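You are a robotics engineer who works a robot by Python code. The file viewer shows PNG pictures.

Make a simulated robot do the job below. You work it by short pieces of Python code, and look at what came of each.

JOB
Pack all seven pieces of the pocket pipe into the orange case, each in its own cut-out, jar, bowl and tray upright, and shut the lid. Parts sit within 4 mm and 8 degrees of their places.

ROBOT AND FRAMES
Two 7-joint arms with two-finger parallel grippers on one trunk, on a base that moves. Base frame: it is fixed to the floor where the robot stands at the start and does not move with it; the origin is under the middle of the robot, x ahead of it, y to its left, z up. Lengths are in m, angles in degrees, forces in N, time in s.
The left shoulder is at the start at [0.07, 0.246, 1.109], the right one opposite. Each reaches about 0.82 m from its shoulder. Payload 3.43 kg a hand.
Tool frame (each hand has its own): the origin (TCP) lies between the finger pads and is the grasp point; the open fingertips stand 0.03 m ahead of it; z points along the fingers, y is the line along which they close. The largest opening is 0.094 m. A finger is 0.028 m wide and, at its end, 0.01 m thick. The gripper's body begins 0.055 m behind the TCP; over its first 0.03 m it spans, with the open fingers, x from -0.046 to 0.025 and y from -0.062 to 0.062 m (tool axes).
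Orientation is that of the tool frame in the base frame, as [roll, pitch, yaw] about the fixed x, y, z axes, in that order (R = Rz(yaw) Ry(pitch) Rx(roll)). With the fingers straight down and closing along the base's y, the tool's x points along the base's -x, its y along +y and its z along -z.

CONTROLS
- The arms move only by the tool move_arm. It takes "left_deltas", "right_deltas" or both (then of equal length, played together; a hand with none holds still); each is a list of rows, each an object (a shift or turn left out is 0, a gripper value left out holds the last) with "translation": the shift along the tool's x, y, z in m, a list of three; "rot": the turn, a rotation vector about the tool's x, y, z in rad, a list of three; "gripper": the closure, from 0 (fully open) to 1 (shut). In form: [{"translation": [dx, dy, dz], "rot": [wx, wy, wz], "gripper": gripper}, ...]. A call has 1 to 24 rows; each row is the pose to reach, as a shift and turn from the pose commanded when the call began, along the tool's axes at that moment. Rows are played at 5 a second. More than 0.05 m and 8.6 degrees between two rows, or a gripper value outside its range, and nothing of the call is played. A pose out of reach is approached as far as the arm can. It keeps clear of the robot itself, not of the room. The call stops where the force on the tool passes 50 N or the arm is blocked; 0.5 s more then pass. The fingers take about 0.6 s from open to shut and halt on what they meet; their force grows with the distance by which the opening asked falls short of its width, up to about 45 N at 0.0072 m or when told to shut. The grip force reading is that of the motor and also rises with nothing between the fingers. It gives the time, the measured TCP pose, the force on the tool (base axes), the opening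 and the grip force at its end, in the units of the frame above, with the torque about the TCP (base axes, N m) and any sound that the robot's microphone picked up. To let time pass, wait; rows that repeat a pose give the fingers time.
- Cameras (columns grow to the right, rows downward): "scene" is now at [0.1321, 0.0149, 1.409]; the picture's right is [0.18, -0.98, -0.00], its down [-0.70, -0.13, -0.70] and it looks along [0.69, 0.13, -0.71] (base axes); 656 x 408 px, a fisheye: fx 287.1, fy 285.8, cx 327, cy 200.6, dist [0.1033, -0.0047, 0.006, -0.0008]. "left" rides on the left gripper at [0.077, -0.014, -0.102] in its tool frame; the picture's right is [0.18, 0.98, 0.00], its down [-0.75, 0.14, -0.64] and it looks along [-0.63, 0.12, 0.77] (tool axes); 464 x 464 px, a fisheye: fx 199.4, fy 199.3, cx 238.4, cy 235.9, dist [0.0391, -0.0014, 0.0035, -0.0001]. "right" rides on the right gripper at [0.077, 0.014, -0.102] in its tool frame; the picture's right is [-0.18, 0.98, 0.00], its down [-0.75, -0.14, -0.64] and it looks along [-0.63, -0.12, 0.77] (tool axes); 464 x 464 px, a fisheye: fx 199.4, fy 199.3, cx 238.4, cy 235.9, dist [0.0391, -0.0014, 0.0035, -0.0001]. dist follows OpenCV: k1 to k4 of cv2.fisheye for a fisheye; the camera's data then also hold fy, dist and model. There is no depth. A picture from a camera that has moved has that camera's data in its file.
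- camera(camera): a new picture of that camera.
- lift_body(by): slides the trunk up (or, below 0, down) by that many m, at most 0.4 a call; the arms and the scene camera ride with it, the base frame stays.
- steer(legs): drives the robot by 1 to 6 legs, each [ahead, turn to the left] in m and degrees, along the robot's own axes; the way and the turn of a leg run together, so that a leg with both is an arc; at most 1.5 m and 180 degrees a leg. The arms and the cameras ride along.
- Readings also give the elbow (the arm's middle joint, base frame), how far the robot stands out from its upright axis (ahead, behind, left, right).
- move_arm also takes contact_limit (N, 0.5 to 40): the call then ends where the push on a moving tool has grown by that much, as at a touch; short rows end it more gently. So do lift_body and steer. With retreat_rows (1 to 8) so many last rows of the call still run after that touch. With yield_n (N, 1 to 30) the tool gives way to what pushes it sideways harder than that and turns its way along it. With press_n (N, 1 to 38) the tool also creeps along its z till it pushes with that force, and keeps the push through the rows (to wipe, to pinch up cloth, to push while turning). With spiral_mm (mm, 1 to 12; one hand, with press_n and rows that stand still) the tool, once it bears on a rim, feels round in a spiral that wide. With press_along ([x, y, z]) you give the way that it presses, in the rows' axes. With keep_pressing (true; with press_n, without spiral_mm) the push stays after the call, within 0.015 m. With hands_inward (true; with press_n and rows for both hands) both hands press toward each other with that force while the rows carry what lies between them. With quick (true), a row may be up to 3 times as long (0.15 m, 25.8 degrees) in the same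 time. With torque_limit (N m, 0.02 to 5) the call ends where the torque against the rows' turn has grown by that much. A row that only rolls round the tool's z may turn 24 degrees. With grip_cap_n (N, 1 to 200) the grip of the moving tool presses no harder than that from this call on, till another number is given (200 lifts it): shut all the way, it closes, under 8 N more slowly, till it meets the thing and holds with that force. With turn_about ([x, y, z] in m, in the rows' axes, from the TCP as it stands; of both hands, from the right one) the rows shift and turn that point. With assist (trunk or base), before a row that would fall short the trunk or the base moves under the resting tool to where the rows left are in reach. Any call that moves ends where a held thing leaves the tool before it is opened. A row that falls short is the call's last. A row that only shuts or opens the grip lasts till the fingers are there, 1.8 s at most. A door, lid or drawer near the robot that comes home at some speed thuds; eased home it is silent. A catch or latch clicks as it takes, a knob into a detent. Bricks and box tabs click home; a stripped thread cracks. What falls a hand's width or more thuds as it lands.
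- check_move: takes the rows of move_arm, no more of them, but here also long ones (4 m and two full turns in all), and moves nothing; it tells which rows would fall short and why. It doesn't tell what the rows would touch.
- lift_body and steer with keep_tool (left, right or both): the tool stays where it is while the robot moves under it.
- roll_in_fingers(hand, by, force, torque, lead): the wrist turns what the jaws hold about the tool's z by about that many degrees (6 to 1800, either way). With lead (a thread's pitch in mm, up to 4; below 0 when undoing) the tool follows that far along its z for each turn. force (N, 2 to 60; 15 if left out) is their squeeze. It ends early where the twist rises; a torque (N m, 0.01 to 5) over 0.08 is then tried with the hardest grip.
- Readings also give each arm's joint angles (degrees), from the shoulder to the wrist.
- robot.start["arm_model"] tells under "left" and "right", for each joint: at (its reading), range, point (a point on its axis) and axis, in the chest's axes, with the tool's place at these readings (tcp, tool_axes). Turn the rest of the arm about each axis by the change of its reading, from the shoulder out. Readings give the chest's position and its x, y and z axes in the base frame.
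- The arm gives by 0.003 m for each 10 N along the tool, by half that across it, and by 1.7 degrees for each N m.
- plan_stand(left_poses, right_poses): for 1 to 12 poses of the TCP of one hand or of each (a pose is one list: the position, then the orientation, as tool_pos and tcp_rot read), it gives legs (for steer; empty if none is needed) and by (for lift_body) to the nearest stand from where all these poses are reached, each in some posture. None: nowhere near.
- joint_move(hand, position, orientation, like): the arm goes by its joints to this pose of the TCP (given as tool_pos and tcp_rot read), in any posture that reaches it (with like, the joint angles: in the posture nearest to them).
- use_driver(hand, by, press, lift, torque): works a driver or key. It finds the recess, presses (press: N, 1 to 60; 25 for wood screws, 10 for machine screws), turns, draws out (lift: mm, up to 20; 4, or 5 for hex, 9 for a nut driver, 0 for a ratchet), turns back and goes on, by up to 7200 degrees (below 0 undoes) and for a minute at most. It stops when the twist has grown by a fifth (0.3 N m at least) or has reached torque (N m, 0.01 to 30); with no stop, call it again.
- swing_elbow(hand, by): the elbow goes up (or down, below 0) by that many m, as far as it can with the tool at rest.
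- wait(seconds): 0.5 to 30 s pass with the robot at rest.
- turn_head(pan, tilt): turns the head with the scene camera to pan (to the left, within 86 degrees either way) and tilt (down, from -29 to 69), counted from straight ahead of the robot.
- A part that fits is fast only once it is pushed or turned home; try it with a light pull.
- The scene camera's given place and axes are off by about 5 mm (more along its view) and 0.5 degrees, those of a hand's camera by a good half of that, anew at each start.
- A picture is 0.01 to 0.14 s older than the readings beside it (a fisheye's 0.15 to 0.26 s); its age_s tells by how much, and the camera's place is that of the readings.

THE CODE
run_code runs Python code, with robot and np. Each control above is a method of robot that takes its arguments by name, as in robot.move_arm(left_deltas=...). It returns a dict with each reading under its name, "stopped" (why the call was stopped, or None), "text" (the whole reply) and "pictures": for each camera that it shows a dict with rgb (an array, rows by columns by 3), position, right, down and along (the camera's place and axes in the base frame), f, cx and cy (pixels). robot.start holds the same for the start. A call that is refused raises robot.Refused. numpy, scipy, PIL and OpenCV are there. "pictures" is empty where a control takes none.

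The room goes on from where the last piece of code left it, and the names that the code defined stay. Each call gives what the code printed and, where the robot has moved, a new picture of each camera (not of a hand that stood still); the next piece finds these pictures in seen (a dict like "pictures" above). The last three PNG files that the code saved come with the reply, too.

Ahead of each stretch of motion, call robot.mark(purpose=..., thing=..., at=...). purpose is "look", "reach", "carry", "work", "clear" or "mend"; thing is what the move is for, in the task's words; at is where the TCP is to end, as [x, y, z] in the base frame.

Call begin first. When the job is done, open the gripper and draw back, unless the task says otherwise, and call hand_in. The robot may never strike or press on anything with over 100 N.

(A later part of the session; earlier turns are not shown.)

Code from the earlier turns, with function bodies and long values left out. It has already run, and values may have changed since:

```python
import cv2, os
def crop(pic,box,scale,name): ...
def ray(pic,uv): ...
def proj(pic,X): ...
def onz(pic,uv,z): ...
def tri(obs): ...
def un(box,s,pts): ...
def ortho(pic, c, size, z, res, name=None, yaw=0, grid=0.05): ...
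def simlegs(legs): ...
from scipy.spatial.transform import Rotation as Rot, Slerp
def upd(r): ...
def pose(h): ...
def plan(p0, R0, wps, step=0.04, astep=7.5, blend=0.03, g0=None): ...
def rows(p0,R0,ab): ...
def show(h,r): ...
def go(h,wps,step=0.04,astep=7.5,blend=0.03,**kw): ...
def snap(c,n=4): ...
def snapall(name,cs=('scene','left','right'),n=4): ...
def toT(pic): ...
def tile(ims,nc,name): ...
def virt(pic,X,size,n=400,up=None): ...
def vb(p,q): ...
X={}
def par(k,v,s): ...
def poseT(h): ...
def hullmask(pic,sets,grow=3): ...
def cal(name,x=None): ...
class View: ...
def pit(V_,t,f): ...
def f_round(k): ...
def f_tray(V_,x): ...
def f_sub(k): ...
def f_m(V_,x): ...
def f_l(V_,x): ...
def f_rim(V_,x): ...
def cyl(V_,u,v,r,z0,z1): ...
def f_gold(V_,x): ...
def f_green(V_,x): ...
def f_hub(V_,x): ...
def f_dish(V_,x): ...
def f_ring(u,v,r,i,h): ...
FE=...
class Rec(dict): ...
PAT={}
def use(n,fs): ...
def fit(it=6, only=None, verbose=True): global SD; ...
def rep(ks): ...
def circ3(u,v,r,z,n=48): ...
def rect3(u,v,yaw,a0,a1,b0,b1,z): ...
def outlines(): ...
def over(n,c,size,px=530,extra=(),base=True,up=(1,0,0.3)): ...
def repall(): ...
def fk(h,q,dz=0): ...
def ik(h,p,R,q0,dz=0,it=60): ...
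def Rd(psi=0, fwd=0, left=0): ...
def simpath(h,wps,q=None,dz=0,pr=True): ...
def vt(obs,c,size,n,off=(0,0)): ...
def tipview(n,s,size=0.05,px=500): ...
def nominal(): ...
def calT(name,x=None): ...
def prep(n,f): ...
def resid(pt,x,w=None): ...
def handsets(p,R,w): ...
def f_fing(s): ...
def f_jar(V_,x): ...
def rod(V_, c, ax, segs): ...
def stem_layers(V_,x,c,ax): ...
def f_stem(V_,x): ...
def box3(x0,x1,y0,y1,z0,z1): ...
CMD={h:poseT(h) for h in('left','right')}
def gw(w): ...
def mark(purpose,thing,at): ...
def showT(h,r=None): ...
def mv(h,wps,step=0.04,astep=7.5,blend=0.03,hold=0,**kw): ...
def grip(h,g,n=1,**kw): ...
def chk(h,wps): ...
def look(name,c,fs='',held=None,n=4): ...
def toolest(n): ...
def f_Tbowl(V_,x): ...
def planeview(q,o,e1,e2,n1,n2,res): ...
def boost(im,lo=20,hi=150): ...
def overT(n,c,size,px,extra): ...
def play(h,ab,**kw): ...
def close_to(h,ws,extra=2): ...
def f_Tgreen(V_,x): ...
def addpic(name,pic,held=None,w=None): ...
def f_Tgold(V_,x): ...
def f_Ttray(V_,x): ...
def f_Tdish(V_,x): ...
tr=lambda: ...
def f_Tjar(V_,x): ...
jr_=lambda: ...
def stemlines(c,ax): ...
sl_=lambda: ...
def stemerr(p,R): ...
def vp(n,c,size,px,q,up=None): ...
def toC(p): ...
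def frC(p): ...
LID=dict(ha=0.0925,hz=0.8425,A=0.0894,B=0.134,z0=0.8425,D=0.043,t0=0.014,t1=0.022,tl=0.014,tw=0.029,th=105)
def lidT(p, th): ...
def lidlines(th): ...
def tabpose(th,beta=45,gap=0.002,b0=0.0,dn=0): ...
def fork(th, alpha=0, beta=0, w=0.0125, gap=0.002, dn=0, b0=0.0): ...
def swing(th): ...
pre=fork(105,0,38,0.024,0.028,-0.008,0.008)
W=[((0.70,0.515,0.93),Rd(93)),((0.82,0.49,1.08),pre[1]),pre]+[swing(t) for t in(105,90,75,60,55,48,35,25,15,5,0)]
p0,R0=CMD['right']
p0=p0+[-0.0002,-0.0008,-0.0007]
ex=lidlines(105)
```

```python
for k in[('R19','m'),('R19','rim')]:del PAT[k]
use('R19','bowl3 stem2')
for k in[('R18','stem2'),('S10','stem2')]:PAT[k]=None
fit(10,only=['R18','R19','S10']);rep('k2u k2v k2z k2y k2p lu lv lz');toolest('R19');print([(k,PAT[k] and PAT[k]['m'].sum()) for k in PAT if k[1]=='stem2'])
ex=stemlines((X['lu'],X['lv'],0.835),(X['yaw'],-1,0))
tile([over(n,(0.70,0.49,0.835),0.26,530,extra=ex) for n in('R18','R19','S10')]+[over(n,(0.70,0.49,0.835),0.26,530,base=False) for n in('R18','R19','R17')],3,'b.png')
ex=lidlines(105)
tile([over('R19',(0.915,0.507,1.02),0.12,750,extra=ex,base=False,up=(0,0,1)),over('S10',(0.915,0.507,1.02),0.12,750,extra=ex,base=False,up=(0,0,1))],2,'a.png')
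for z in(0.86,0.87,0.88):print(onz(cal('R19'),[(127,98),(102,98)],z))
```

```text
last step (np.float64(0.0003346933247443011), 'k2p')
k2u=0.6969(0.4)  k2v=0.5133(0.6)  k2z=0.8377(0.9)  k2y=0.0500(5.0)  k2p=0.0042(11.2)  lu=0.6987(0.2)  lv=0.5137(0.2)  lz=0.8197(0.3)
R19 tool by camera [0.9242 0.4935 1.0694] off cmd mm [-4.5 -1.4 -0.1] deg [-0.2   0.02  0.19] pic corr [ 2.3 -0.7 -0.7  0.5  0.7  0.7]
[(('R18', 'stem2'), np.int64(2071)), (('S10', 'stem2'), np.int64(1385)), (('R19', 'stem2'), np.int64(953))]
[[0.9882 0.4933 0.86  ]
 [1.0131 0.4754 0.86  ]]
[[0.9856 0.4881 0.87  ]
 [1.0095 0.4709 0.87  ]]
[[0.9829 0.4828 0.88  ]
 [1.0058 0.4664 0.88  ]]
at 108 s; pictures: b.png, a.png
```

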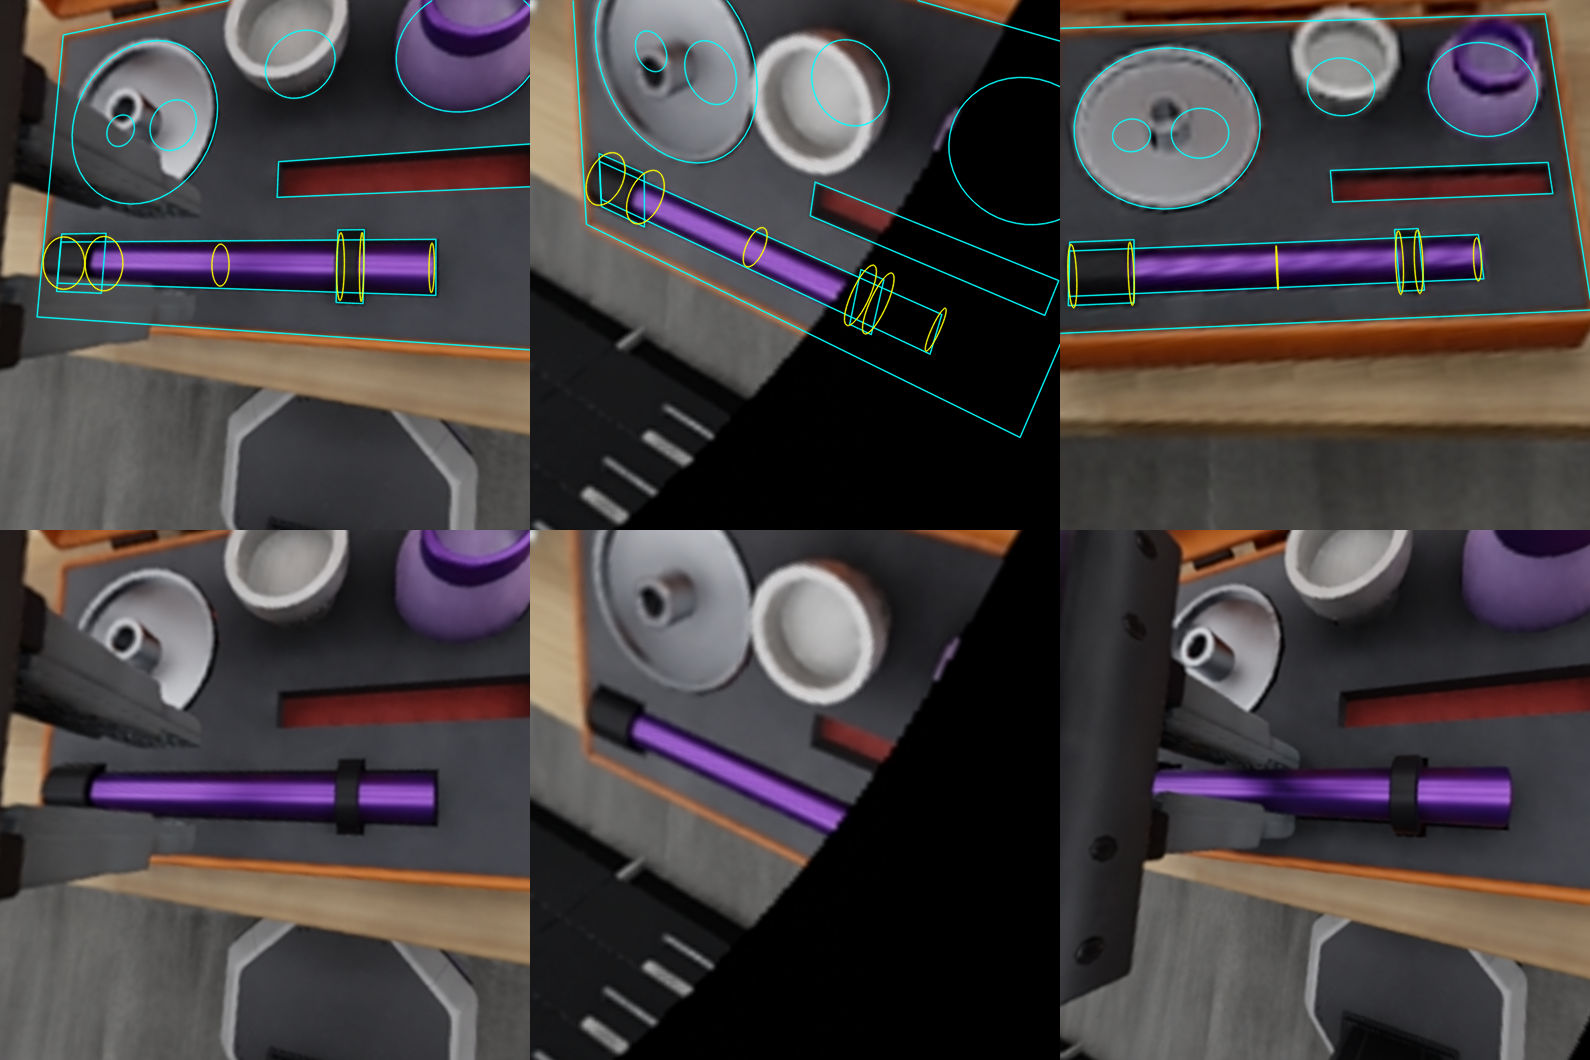

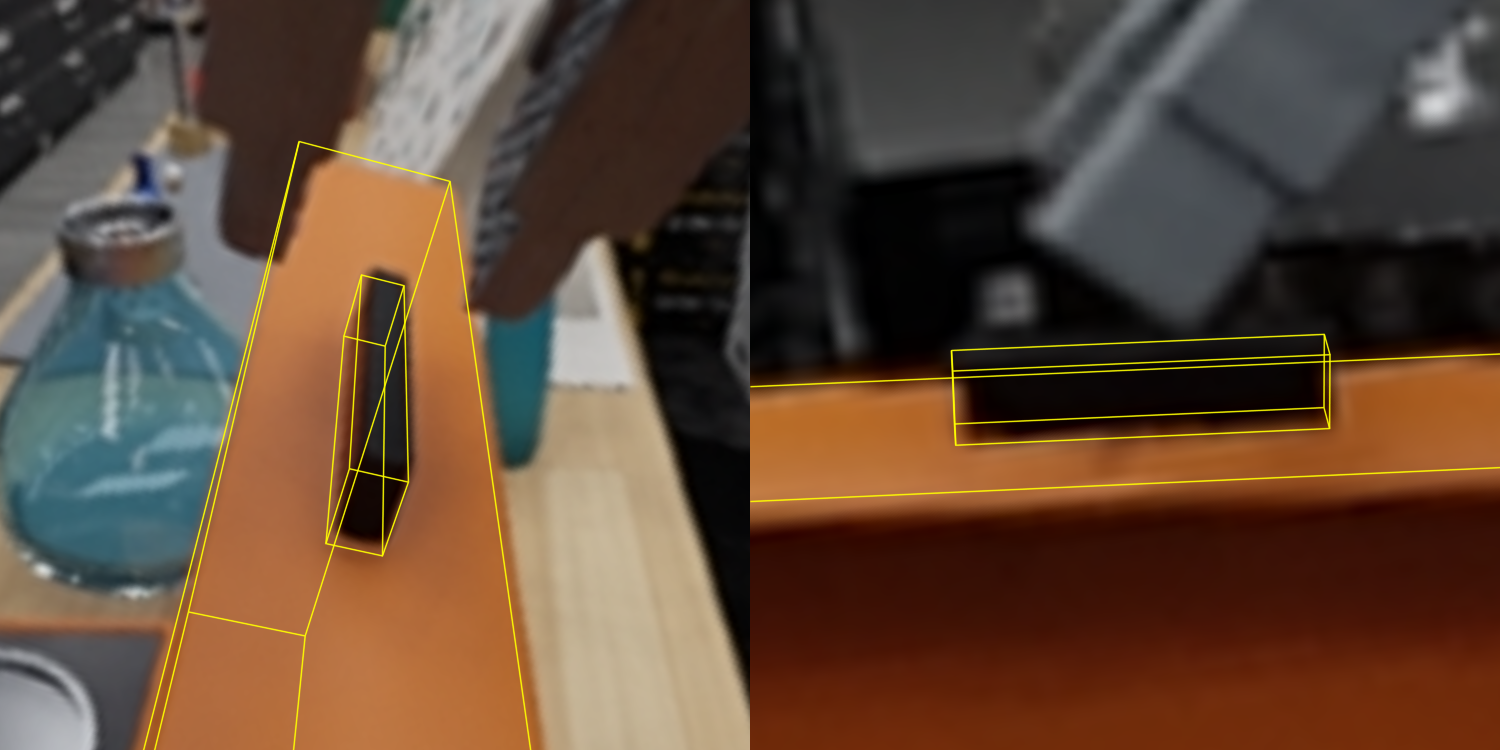

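```python
pts={'tipRlow':(364,462),'tipRup':(410,462),'tipLlow':(372,269),'tipLup':(405,277),'baseRlow':(339,531),'baseRup':(386,543),'wallRlow':(168,700),'wallRup':(533,700)}
uv={k:vp('R19',(0.915,0.507,1.02),0.12,750,q,(0,0,1))[1] for k,q in pts.items()}
for k in[k for k in PAT if k[1]=='stem2']:del PAT[k]
fit(4,only=['R18','R19']);p,R=toolest('R19')
def tolid(P_,th):
    Hc=np.array([LID['ha'],0,LID['hz']]);q=Rot.from_euler('y',-th,degrees=True).apply(toC(P_)-Hc)+Hc;return np.array([-q[0]-LID['A'],q[1],q[2]-LID['z0']])*1000
c0=(0.915,0.507,1.02);up=(0,0,1)
oth={'baseRlow':[vp('Mr',c0,0.1,530,(420,262),up),vp('S10',c0,0.12,750,(580,424),up),vp('Ss',c0,0.1,530,(413,341),up)],'tipRlow':[vp('Mr',c0,0.1,530,(417,205),up),vp('S10',c0,0.12,750,(580,350),up)],'tipLlow':[vp('Mr',c0,0.1,530,(125,279),up),vp('S10',c0,0.12,750,(215,368),up)]}
for k,o in oth.items():
    P_,e=tri([(cal('R19'),uv[k])]+o);print(k,tolid(P_,105),e,'in tool',R.inv().apply(P_-p))
q=cal('R19');nr=(lidT((-1,0,0),105)-lidT((0,0,0),105));w0=lidT((-LID['A'],0,0.86),105)
for k in pts:
    d=ray(q,uv[k])[0];o=w0+nr*(0.013 if k.startswith('tip') else 0);P_=q['position']+d*((o-q['position'])@nr)/(d@nr);print(k,tolid(P_,105),'in tool',R.inv().apply(P_-p))
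```

```text
last step (np.float64(0.0001422654233700378), 'k2p')
R19 tool by camera [0.9242 0.4935 1.0694] off cmd mm [-4.5 -1.3 -0.1] deg [-0.2   0.02  0.19] pic corr [ 2.3 -0.7 -0.7  0.5  0.6  0.7]
baseRlow [  1.0827 -29.7683  18.7866] [0.0011, 0.001, 0.0012, 0.0009] in tool [ 0.0499 -0.0023  0.0346]
tipRlow [ 13.7142 -29.5278  18.7644] [0.0004, 0.0007, 0.001] in tool [ 0.0419 -0.0022  0.0247]
tipLlow [14.2473 29.0966 18.4984] [0.0007, 0.0012, 0.0018] in tool [-0.0047 -0.0021  0.0602]
tipRlow [ 13.     -27.8652  18.9491] in tool [ 0.0411 -0.0024  0.0263]
tipRup [ 13.     -25.4422  25.3144] in tool [ 0.0391 -0.0088  0.0278]
tipLlow [13.     33.5289 18.9741] in tool [-0.0075 -0.0026  0.0639]
tipLup [13.     33.6567 25.2868] in tool [-0.0076 -0.0089  0.064 ]
baseRlow [ -0.     -26.8279  18.7272] in tool [ 0.0482 -0.0022  0.0372]
baseRup [ -0.     -27.199   25.5207] in tool [ 0.0485 -0.009   0.037 ]
wallRlow [ -0.     -61.3743   1.2407] in tool [0.0755 0.0154 0.0161]
wallRup [ -0.     -50.7418  44.2655] in tool [ 0.0671 -0.0277  0.0225]
at 108 s; pictures: none, as the robot has not moved
```

```python
LID.update(t0=0.0185,t1=0.025,tl=0.0138,A=0.0899,D=0.044)
f=fork(105,0,38,0.022,0.002,-(0.022-0.0065)/2,0.008)
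r=mv('right',[f],step=0.009,hold=2)
look('R20','right','bowl3');look('S11','scene');fit(3,only=['R20']);p,R=toolest('R20')
ex=lidlines(105)
tile([over('R20',(0.915,0.507,1.02),0.12,750,extra=ex,base=False,up=(0,0,1)),over('S11',(0.915,0.507,1.02),0.12,750,extra=ex,base=False,up=(0,0,1))],2,'a.png')
```

```text
right pos [0.9221 0.4933 1.0466] off cmd mm [-0.8 -1.2  1.9] deg [-0.09  0.03  0.13] F [-0.4 -0.   0. ] w 0.0224 gf 0.0 stop False
   q [99.4, 9.9, 85.9, 39.3, 103.1, 107.8, 89.1] elbow [0.664 0.24  1.157] chest z 1.1097
cam in tool [ 0.0774  0.0151 -0.1008]
last step (np.float64(0.0002612252250599185), 'R20_0')
R20 tool by camera [0.922  0.4935 1.0451] off cmd mm [-0.9 -1.   0.5] deg [-0.07 -0.17  0.19] pic corr [-1.2 -0.2 -0.   0.1 -0.3 -0.4]
at 109 s; pictures: scene, right, a.png
```

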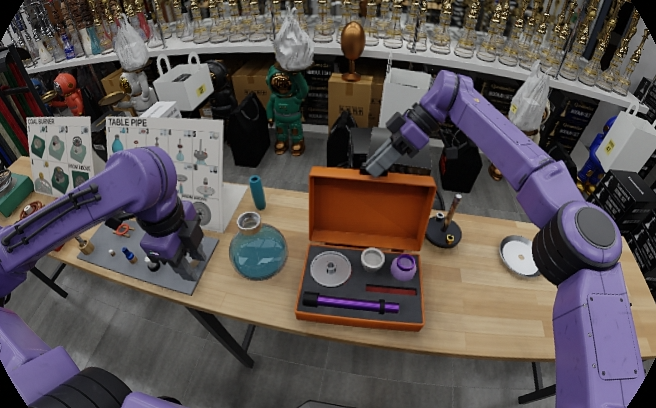

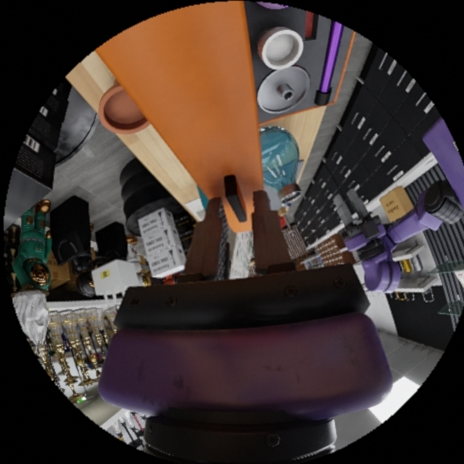

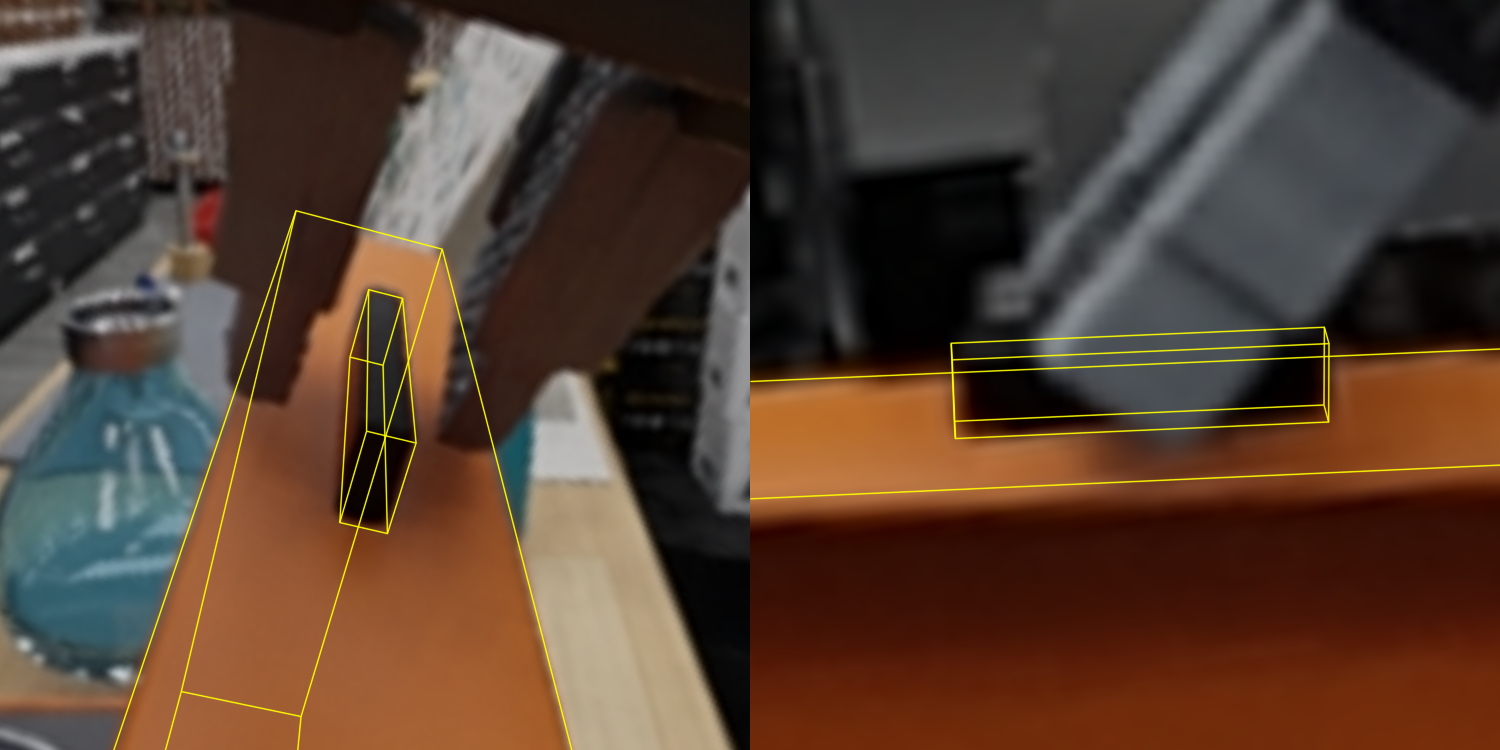

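```python
def arc(t0,t1,n):
    w=np.ones(n);w[0]=w[-1]=0.35;w[1]=w[-2]=0.75
    return [swing(t0+(t1-t0)*s) for s in np.cumsum(w)/w.sum()]
mark('work','lid',swing(4)[0])
r=play('right',[swing(105)]+arc(105,55,16)+[swing(55)]*2)
print(r['right_mean force'])
look('R21','right');look('S12','scene');toolest('R21')
ex=lidlines(55);c=lidT((-0.095,0,0.863),55)
tile([over('R21',c,0.12,750,extra=ex,base=False,up=(0,0,1)),over('S12',(0.8,0.5,0.88),0.4,750,extra=ex,up=(0,0,1))],2,'a.png')
```

```text
right pos [0.7402 0.5038 1.0324] off cmd mm [-2.6 -0.   1.5] deg [-0.09 -0.2   0.08] F [-0.5 -0.3  0.3] w 0.0125 gf 0.1 stop False
   q [127.0, 22.8, 73.6, 121.6, 56.9, 88.5, 161.5] elbow [0.603 0.171 1.273] chest z 1.1097
[0.01, -0.61, -0.17]
cam in tool [ 0.0784  0.0149 -0.1   ]
R21 tool by camera [0.7411 0.5026 1.0306] off cmd mm [-1.7 -1.3 -0.3] deg [ 0.05 -0.27  0.  ] pic corr [0. 0. 0. 0. 0. 0.]
at 113 s; pictures: scene, right, a.png
```

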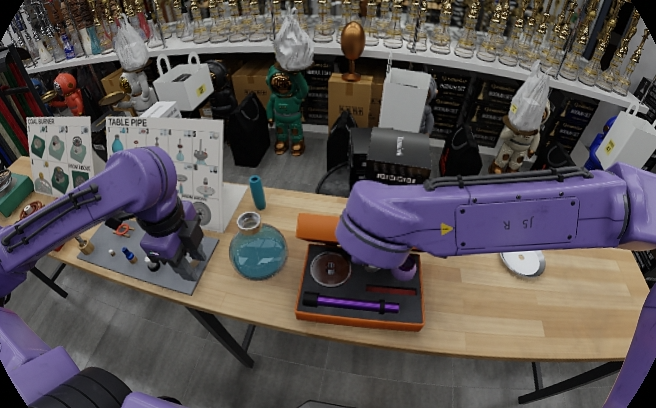

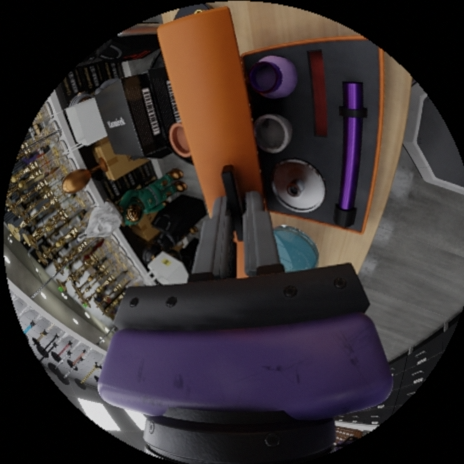

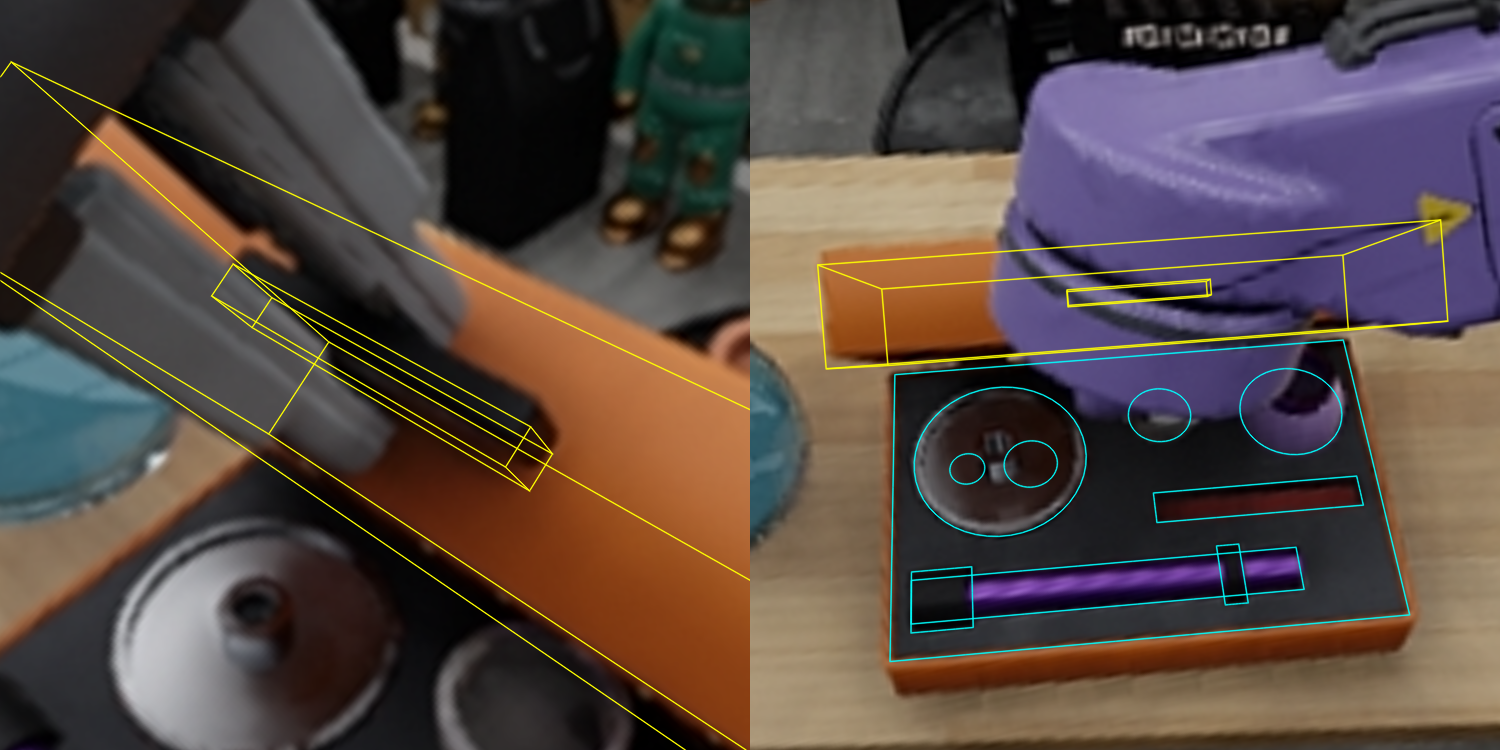

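```python
def wide(th,alpha=None,slack=0.003):
    alpha=np.interp(th,[0,56],[48,16]) if alpha is None else alpha
    w=(LID['D']+slack-LID['t0']+(LID['tl']-0.0015)*np.tan(np.radians(alpha)))/np.cos(np.radians(alpha))
    return fork(th,alpha,0,w,gap=0.0015,b0=0.008)
def arc(t0,t1,n):
    w=np.ones(n);w[0]=w[-1]=0.35;w[1]=w[-2]=0.75
    return [wide(t0+(t1-t0)*s) for s in np.cumsum(w)/w.sum()]
W=[wide(56)]+[wide(t) for t in(45,30,15,3,30,56,75,88)]
simpath('right',W);chk('right',W)
ab=[fork(55.5,0,0,0.022,b0=0.008),wide(56,0,0.007),wide(56,2,0.007),wide(56,9,0.006),wide(56,16,0.005)]+arc(56,30,9)+[wide(30)]*2
r=play('right',ab);print(r['right_mean force'])
look('R22','right');look('S13','scene');toolest('R22')
ex=lidlines(30);c=lidT((-0.085,0,0.87),30)
tile([over('R22',c,0.14,750,extra=ex,base=False,up=(0,0,1)),over('S13',(0.8,0.5,0.88),0.4,750,extra=ex,up=(0,0,1))],2,'a.png')
```

```text
[0.762 0.505 1.036] [123.  21.  76. 107.  74.  92. 143.] err 0.000 elbow [0.62 0.18 1.26] wrist [0.7  0.5  1.22]
[0.73  0.503 1.015] [123.  23.  75. 117.  68.  89. 154.] err 0.000 elbow [0.61 0.17 1.26] wrist [0.66 0.5  1.19]
[0.696 0.501 0.979] [123.  21.  72. 128.  57.  88. 169.] err 0.000 elbow [0.62 0.18 1.26] wrist [0.6  0.5  1.15]
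[0.673 0.5   0.936] [107.  21.  76. 134.  29. 104. 171.] err 0.000 elbow [0.65 0.18 1.18] wrist [0.56 0.49 1.09]
[0.666 0.5   0.899] [ 97.  19.  72. 135.  10. 113. 171.] err 0.000 elbow [0.66 0.19 1.14] wrist [0.54 0.49 1.04]
[0.696 0.501 0.979] [101.  25.  89. 128.  34. 112. 153.] err 0.000 elbow [0.65 0.16 1.16] wrist [0.6  0.5  1.15]
[0.762 0.505 1.036] [104.  23.  94. 107.  50. 113. 134.] err 0.000 elbow [0.65 0.17 1.18] wrist [0.7  0.5  1.22]
[0.829 0.508 1.052] [106.  12.  90.  73.  63. 122. 108.] err 0.000 elbow [0.66 0.23 1.19] wrist [0.83 0.51 1.24]
[0.877 0.511 1.05 ] [107.  -7.  78.  32.  68. 138.  76.] err 0.000 elbow [0.65 0.32 1.19] wrist [0.92 0.51 1.23]
every row is in reach
right pos [0.6945 0.4992 0.9801] off cmd mm [-1.2 -2.2  0.9] deg [-0.29 -0.17 -0.12] F [-0.9  0.8  1. ] w 0.0418 gf 1.7 stop False
   q [122.8, 21.8, 72.8, 128.0, 56.4, 88.6, 168.5] elbow [0.619 0.179 1.255] chest z 1.1097
[-1.13, 0.49, 0.98]
cam in tool [ 0.0773  0.0144 -0.103 ]
R22 tool by camera [0.6939 0.4993 0.9813] off cmd mm [-1.7 -2.1  2.1] deg [-0.12 -0.28 -0.02] pic corr [0. 0. 0. 0. 0. 0.]
at 116 s; pictures: scene, right, a.png
```

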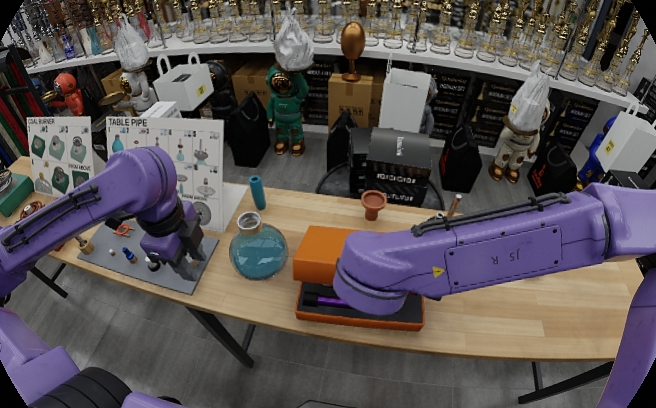

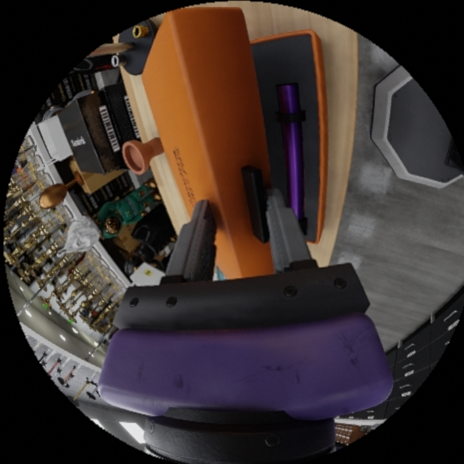

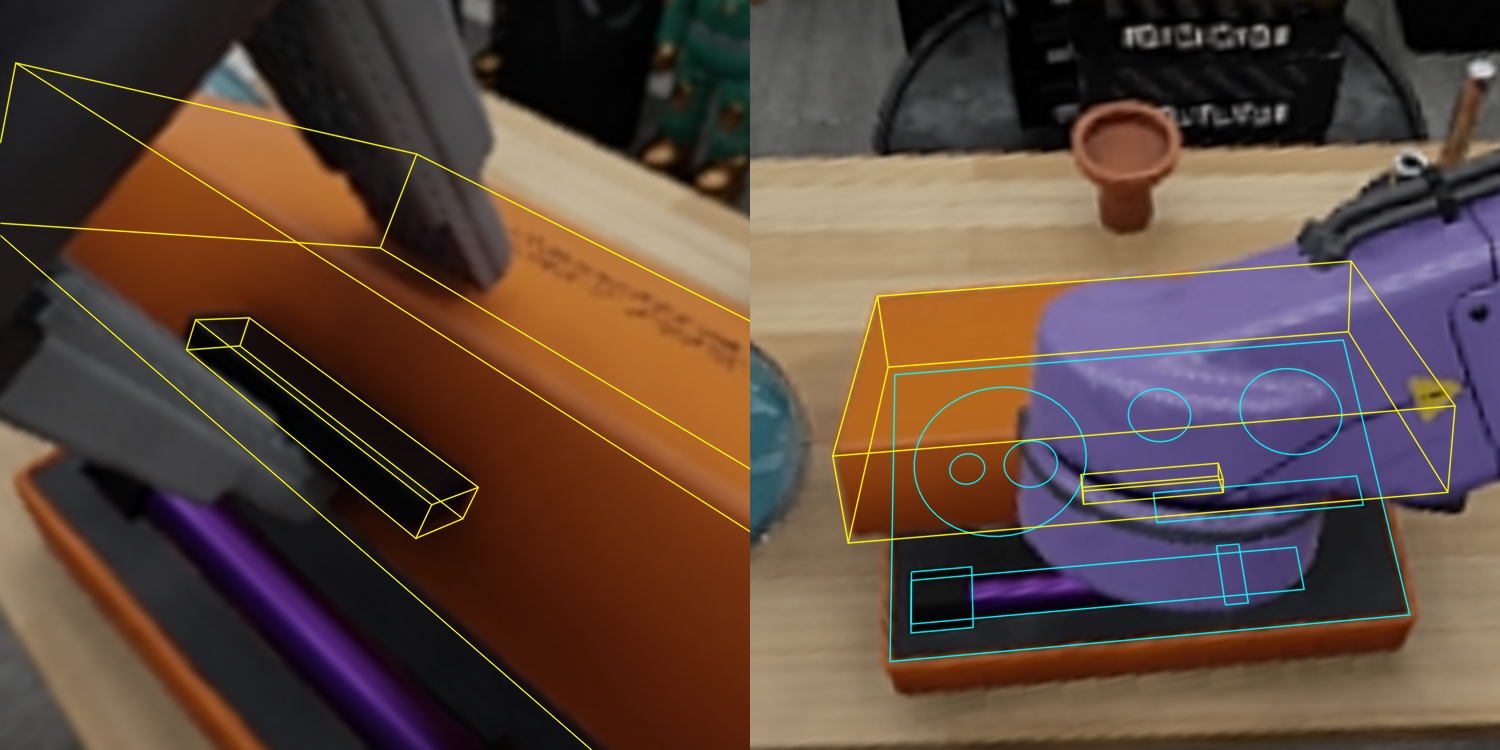

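```python
r=play('right',arc(30,6,9))
mark('reach','brass rod (seventh piece)',(0.885,0.535,0.833))
r=mv('left',[((0.75,0.67,1.025),Rd(-87,-3),gw(0.028)),((0.875,0.555,0.99),Rd(-87,-10)),((0.897,0.537,0.925),None,None,0.025)],hold=2)
look('L12','left');look('R23','right');look('S14','scene');toolest('L12')
ex=lidlines(6.5)
tile([over('L12',(0.89,0.53,0.82),0.3,750,extra=ex,base=False),ortho(cal('L12'),(0.89,0.53),(0.2,0.2),0.807,0.2/750,grid=0.02)],2,'a.png')
```

```text
right pos [0.6645 0.4992 0.9091] off cmd mm [-2.1 -0.8  0.8] deg [-0.    0.03 -0.02] F [-1.9 -0.5  0.8] w 0.0571 gf 1.8 stop False
   q [101.0, 18.8, 72.3, 135.6, 15.9, 110.1, 173.0] elbow [0.658 0.194 1.157] chest z 1.1118
left pos [0.8973 0.538  0.9242] off cmd mm [ 0.3  1.  -0.8] deg [ 0.29 -0.27  0.24] F [-0.5 -0.4  0. ] w 0.0297 gf 0.0 stop False
   q [101.8, 1.7, 64.2, 47.9, -24.1, -105.9, -13.2] elbow [0.66  0.734 1.159] chest z 1.1101
cam in tool [ 0.0784 -0.013  -0.1024]
cam in tool [ 0.0775  0.0146 -0.1024]
L12 tool by camera [0.8986 0.5393 0.9245] off cmd mm [ 1.6  2.3 -0.5] deg [ 0.2  -0.35  0.1 ] pic corr [0. 0. 0. 0. 0. 0.]
at 122 s; pictures: scene, right, left, a.png
```

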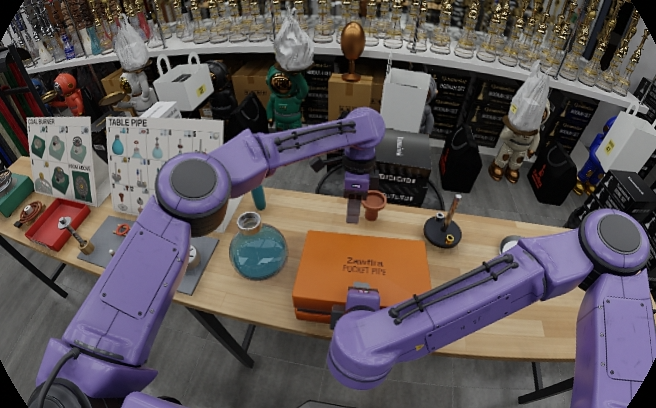

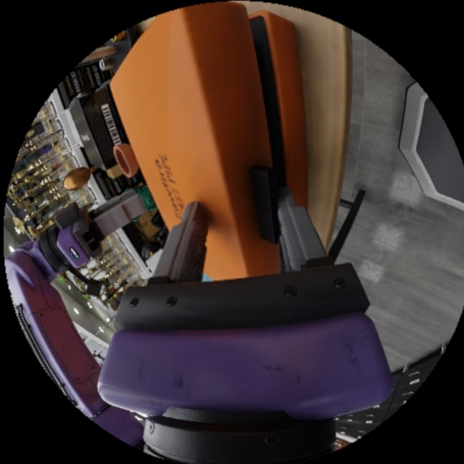

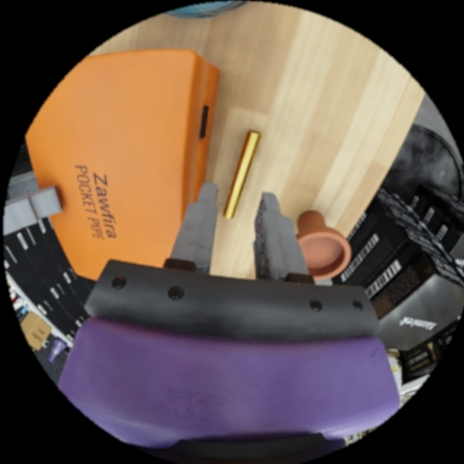

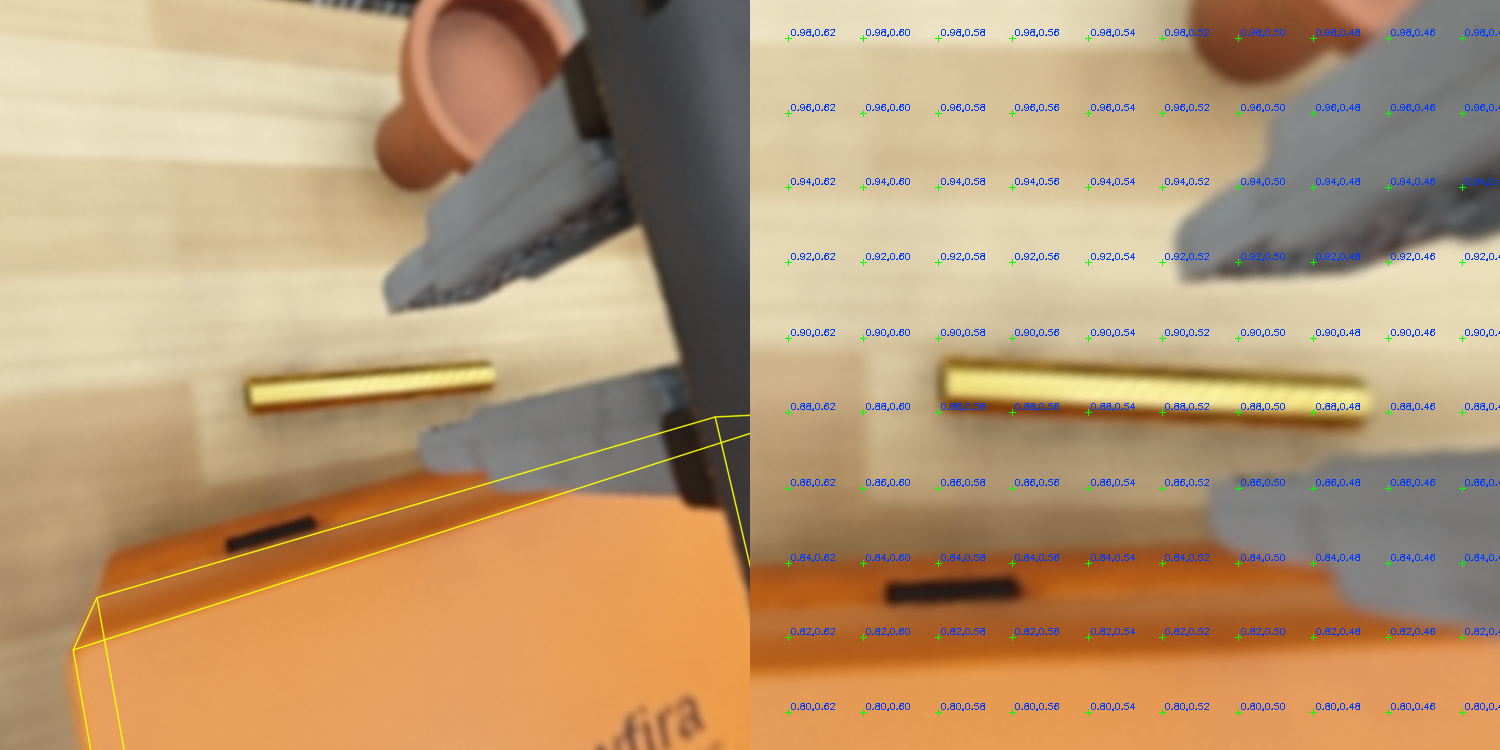

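```python
for k,v,s in(('pu',0.885,0.01),('pv',0.524,0.01),('pyaw',0.043,0.05),('pl',0.054,0.003),('pr',0.007,0.002),('pt',0.011,0.02)):par(k,v,s)
def cone(V_,c,ax,l,r0,tp):
    ax=np.array(ax)/np.linalg.norm(ax);o=V_.p-np.array(c);D=V_.D;os=o@ax;Ds=D@ax;op=o-os*ax;Dp=D-Ds[...,None]*ax;dd=(Dp**2).sum(-1);t=-(Dp@op)/dd
    dist=np.linalg.norm(op+t[...,None]*Dp,axis=-1);s=os+t*Ds;r=r0+tp*np.clip(s,-l,l)
    h=np.sqrt(np.maximum(r*r-dist**2,0)/dd)*np.abs(Ds);gy,gx=np.gradient(s);g=np.maximum(np.hypot(gx,gy),1e-5)
    sd=(np.cross(ax,op)@(op+t[...,None]*Dp).reshape(-1,3).T).reshape(s.shape)/np.linalg.norm(op);gy,gx=np.gradient(sd);g2=np.maximum(np.hypot(gx,gy),1e-5)
    d=np.minimum.reduce([(r-dist)/g2,(s+h+l)/g,(l-s+h)/g]);a=V_.A(d);b=V_.A(np.minimum(d,(0.55*r-dist)/g2));return [1-a,a-b,b],d
FE['rod']=lambda V_,x:cone(V_,(x['pu'],x['pv'],x['zt']+x['pr']),(x['pyaw'],1,x['pt']),x['pl'],x['pr'],x['pt'])
use('L12','rod');fit(8,only=['L12']);rep('pu pv pyaw pl pr pt ml mw mz ztop mu mv')
ims=[]
for n in('L6','L7','R16','R18'):
    im=ortho(cal(n),(X['mu'],X['mv']),(0.14,0.035),X['ztop'],0.0001,yaw=np.degrees(X['yaw']),grid=0);im=boost(im,10,130)
    for y in(175-88,175+88):
        for x0 in range(146,1254,100):cv2.line(im,(x0,y),(x0+10,y),(0,255,255),1)
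    ims.append(im)
tile(ims,1,'a.png')
```

```text
last step (np.float64(0.00010668624053319865), 'pt')
pu=0.8854(0.8)  pv=0.5228(1.1)  pyaw=0.0485(2.7)  pl=0.0534(0.6)  pr=0.0070(0.1)  pt=0.0015(4.1)  ml=0.0557(0.1)  mw=0.0089(0.0)  mz=0.8272(0.3)  ztop=0.8383(0.3)  mu=0.7449(0.2)  mv=0.4310(0.2)
at 122 s; pictures: a.png
```

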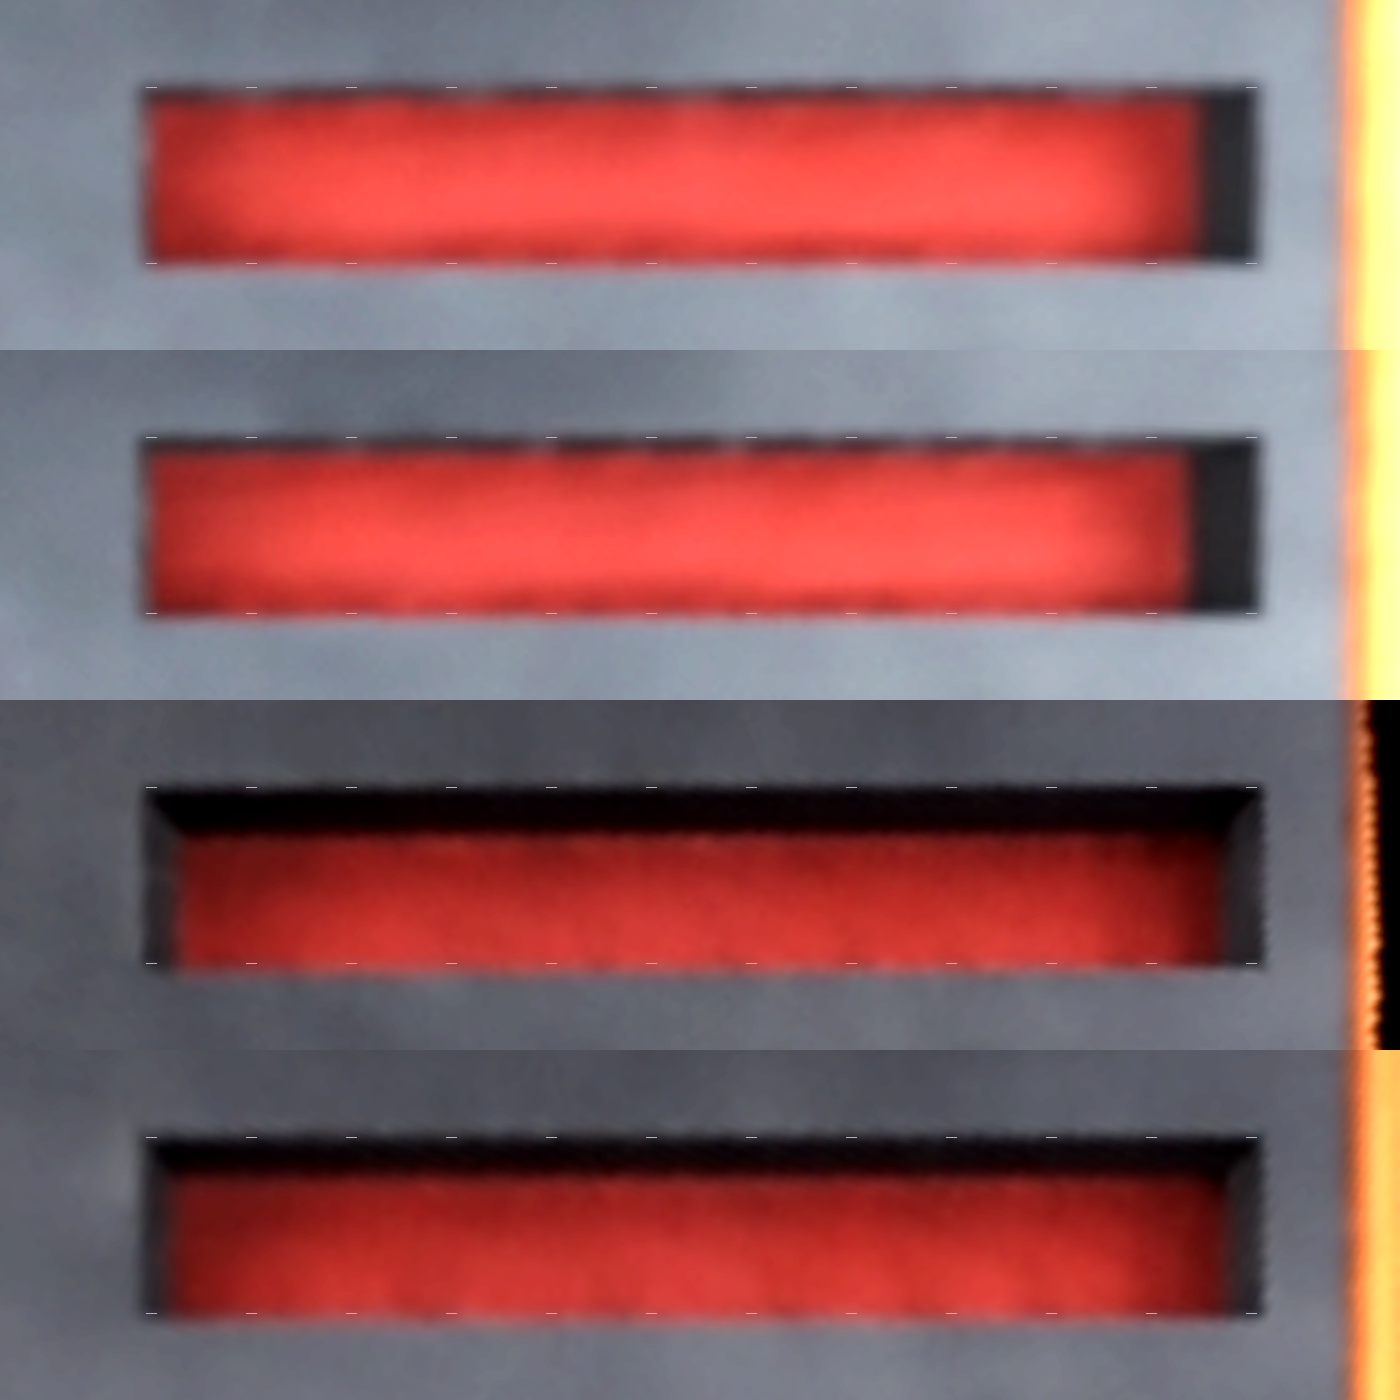

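```python
Rg=Rot.from_euler('z',-X['pyaw'])*Rd(-90,-5)
tip=np.array([X['pu']-0.001,X['pv']-0.0015,0.8037]);tg=tip-Rg.apply([0,0,0.03])
mark('reach','brass rod (seventh piece)',tg)
r=mv('left',[(tg+[0.004,0,0.06],Rg,gw(0.026)),(tg+[0.0015,0,0.022],None,None,0.015)],step=0.02,blend=0.012,hold=2)
look('L13','left','rod Tf1 Tf2');fit(6,only=['L12','L13']);rep('pu pv pyaw pl pr pt zt');p,R=toolest('L13');look('R24','right');look('S15','scene')
def rodlines(c,ax):
    ax=np.array(ax,float);ax/=np.linalg.norm(ax);e1=np.cross(ax,[0,0,1.]);e1/=np.linalg.norm(e1);e2=np.cross(ax,e1);a=np.linspace(0,2*np.pi,33)[:,None]
    return [np.array(c)+ax*s+X['pr']*(np.cos(a)*e1+np.sin(a)*e2) for s in(-X['pl'],0,X['pl'])]
ex=rodlines((X['pu'],X['pv'],X['zt']+X['pr']),(X['pyaw'],1,0))
bx=[R.apply(b)+p for b in box3(-0.024,0.024,-0.05,0.05,-0.1,-0.055)]
tile([over('L13',(0.885,0.53,0.81),0.2,750,extra=ex,base=False),over('R24',(0.885,0.52,0.91),0.22,750,extra=bx,base=False,up=(0,0,1))],2,'a.png')
```

```text
left pos [0.8878 0.5211 0.8551] off cmd mm [-0.7 -0.1 -0.5] deg [ 0.1  -0.1   0.28] F [-0.3  0.4  0.3] w 0.0269 gf 0.0 stop False
   q [96.3, 2.7, 64.2, 54.5, -38.6, -91.9, -19.0] elbow [0.663 0.737 1.129] chest z 1.1099
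cam in tool [ 0.078  -0.0126 -0.1027]
last step (np.float64(0.00014687004433596446), 'pt')
pu=0.8847(0.6)  pv=0.5225(0.8)  pyaw=0.0490(2.3)  pl=0.0535(0.5)  pr=0.0069(0.1)  pt=-0.0002(3.6)  zt=0.7994(0.3)
L13 tool by camera [0.8903 0.5221 0.8555] off cmd mm [ 1.8  0.9 -0. ] deg [ 0.1  -0.11  0.14] pic corr [ 0.8  0.1  0.1 -0.   0.2  0. ]
cam in tool [ 0.0776  0.0147 -0.1023]
at 124 s; pictures: scene, left, a.png
```

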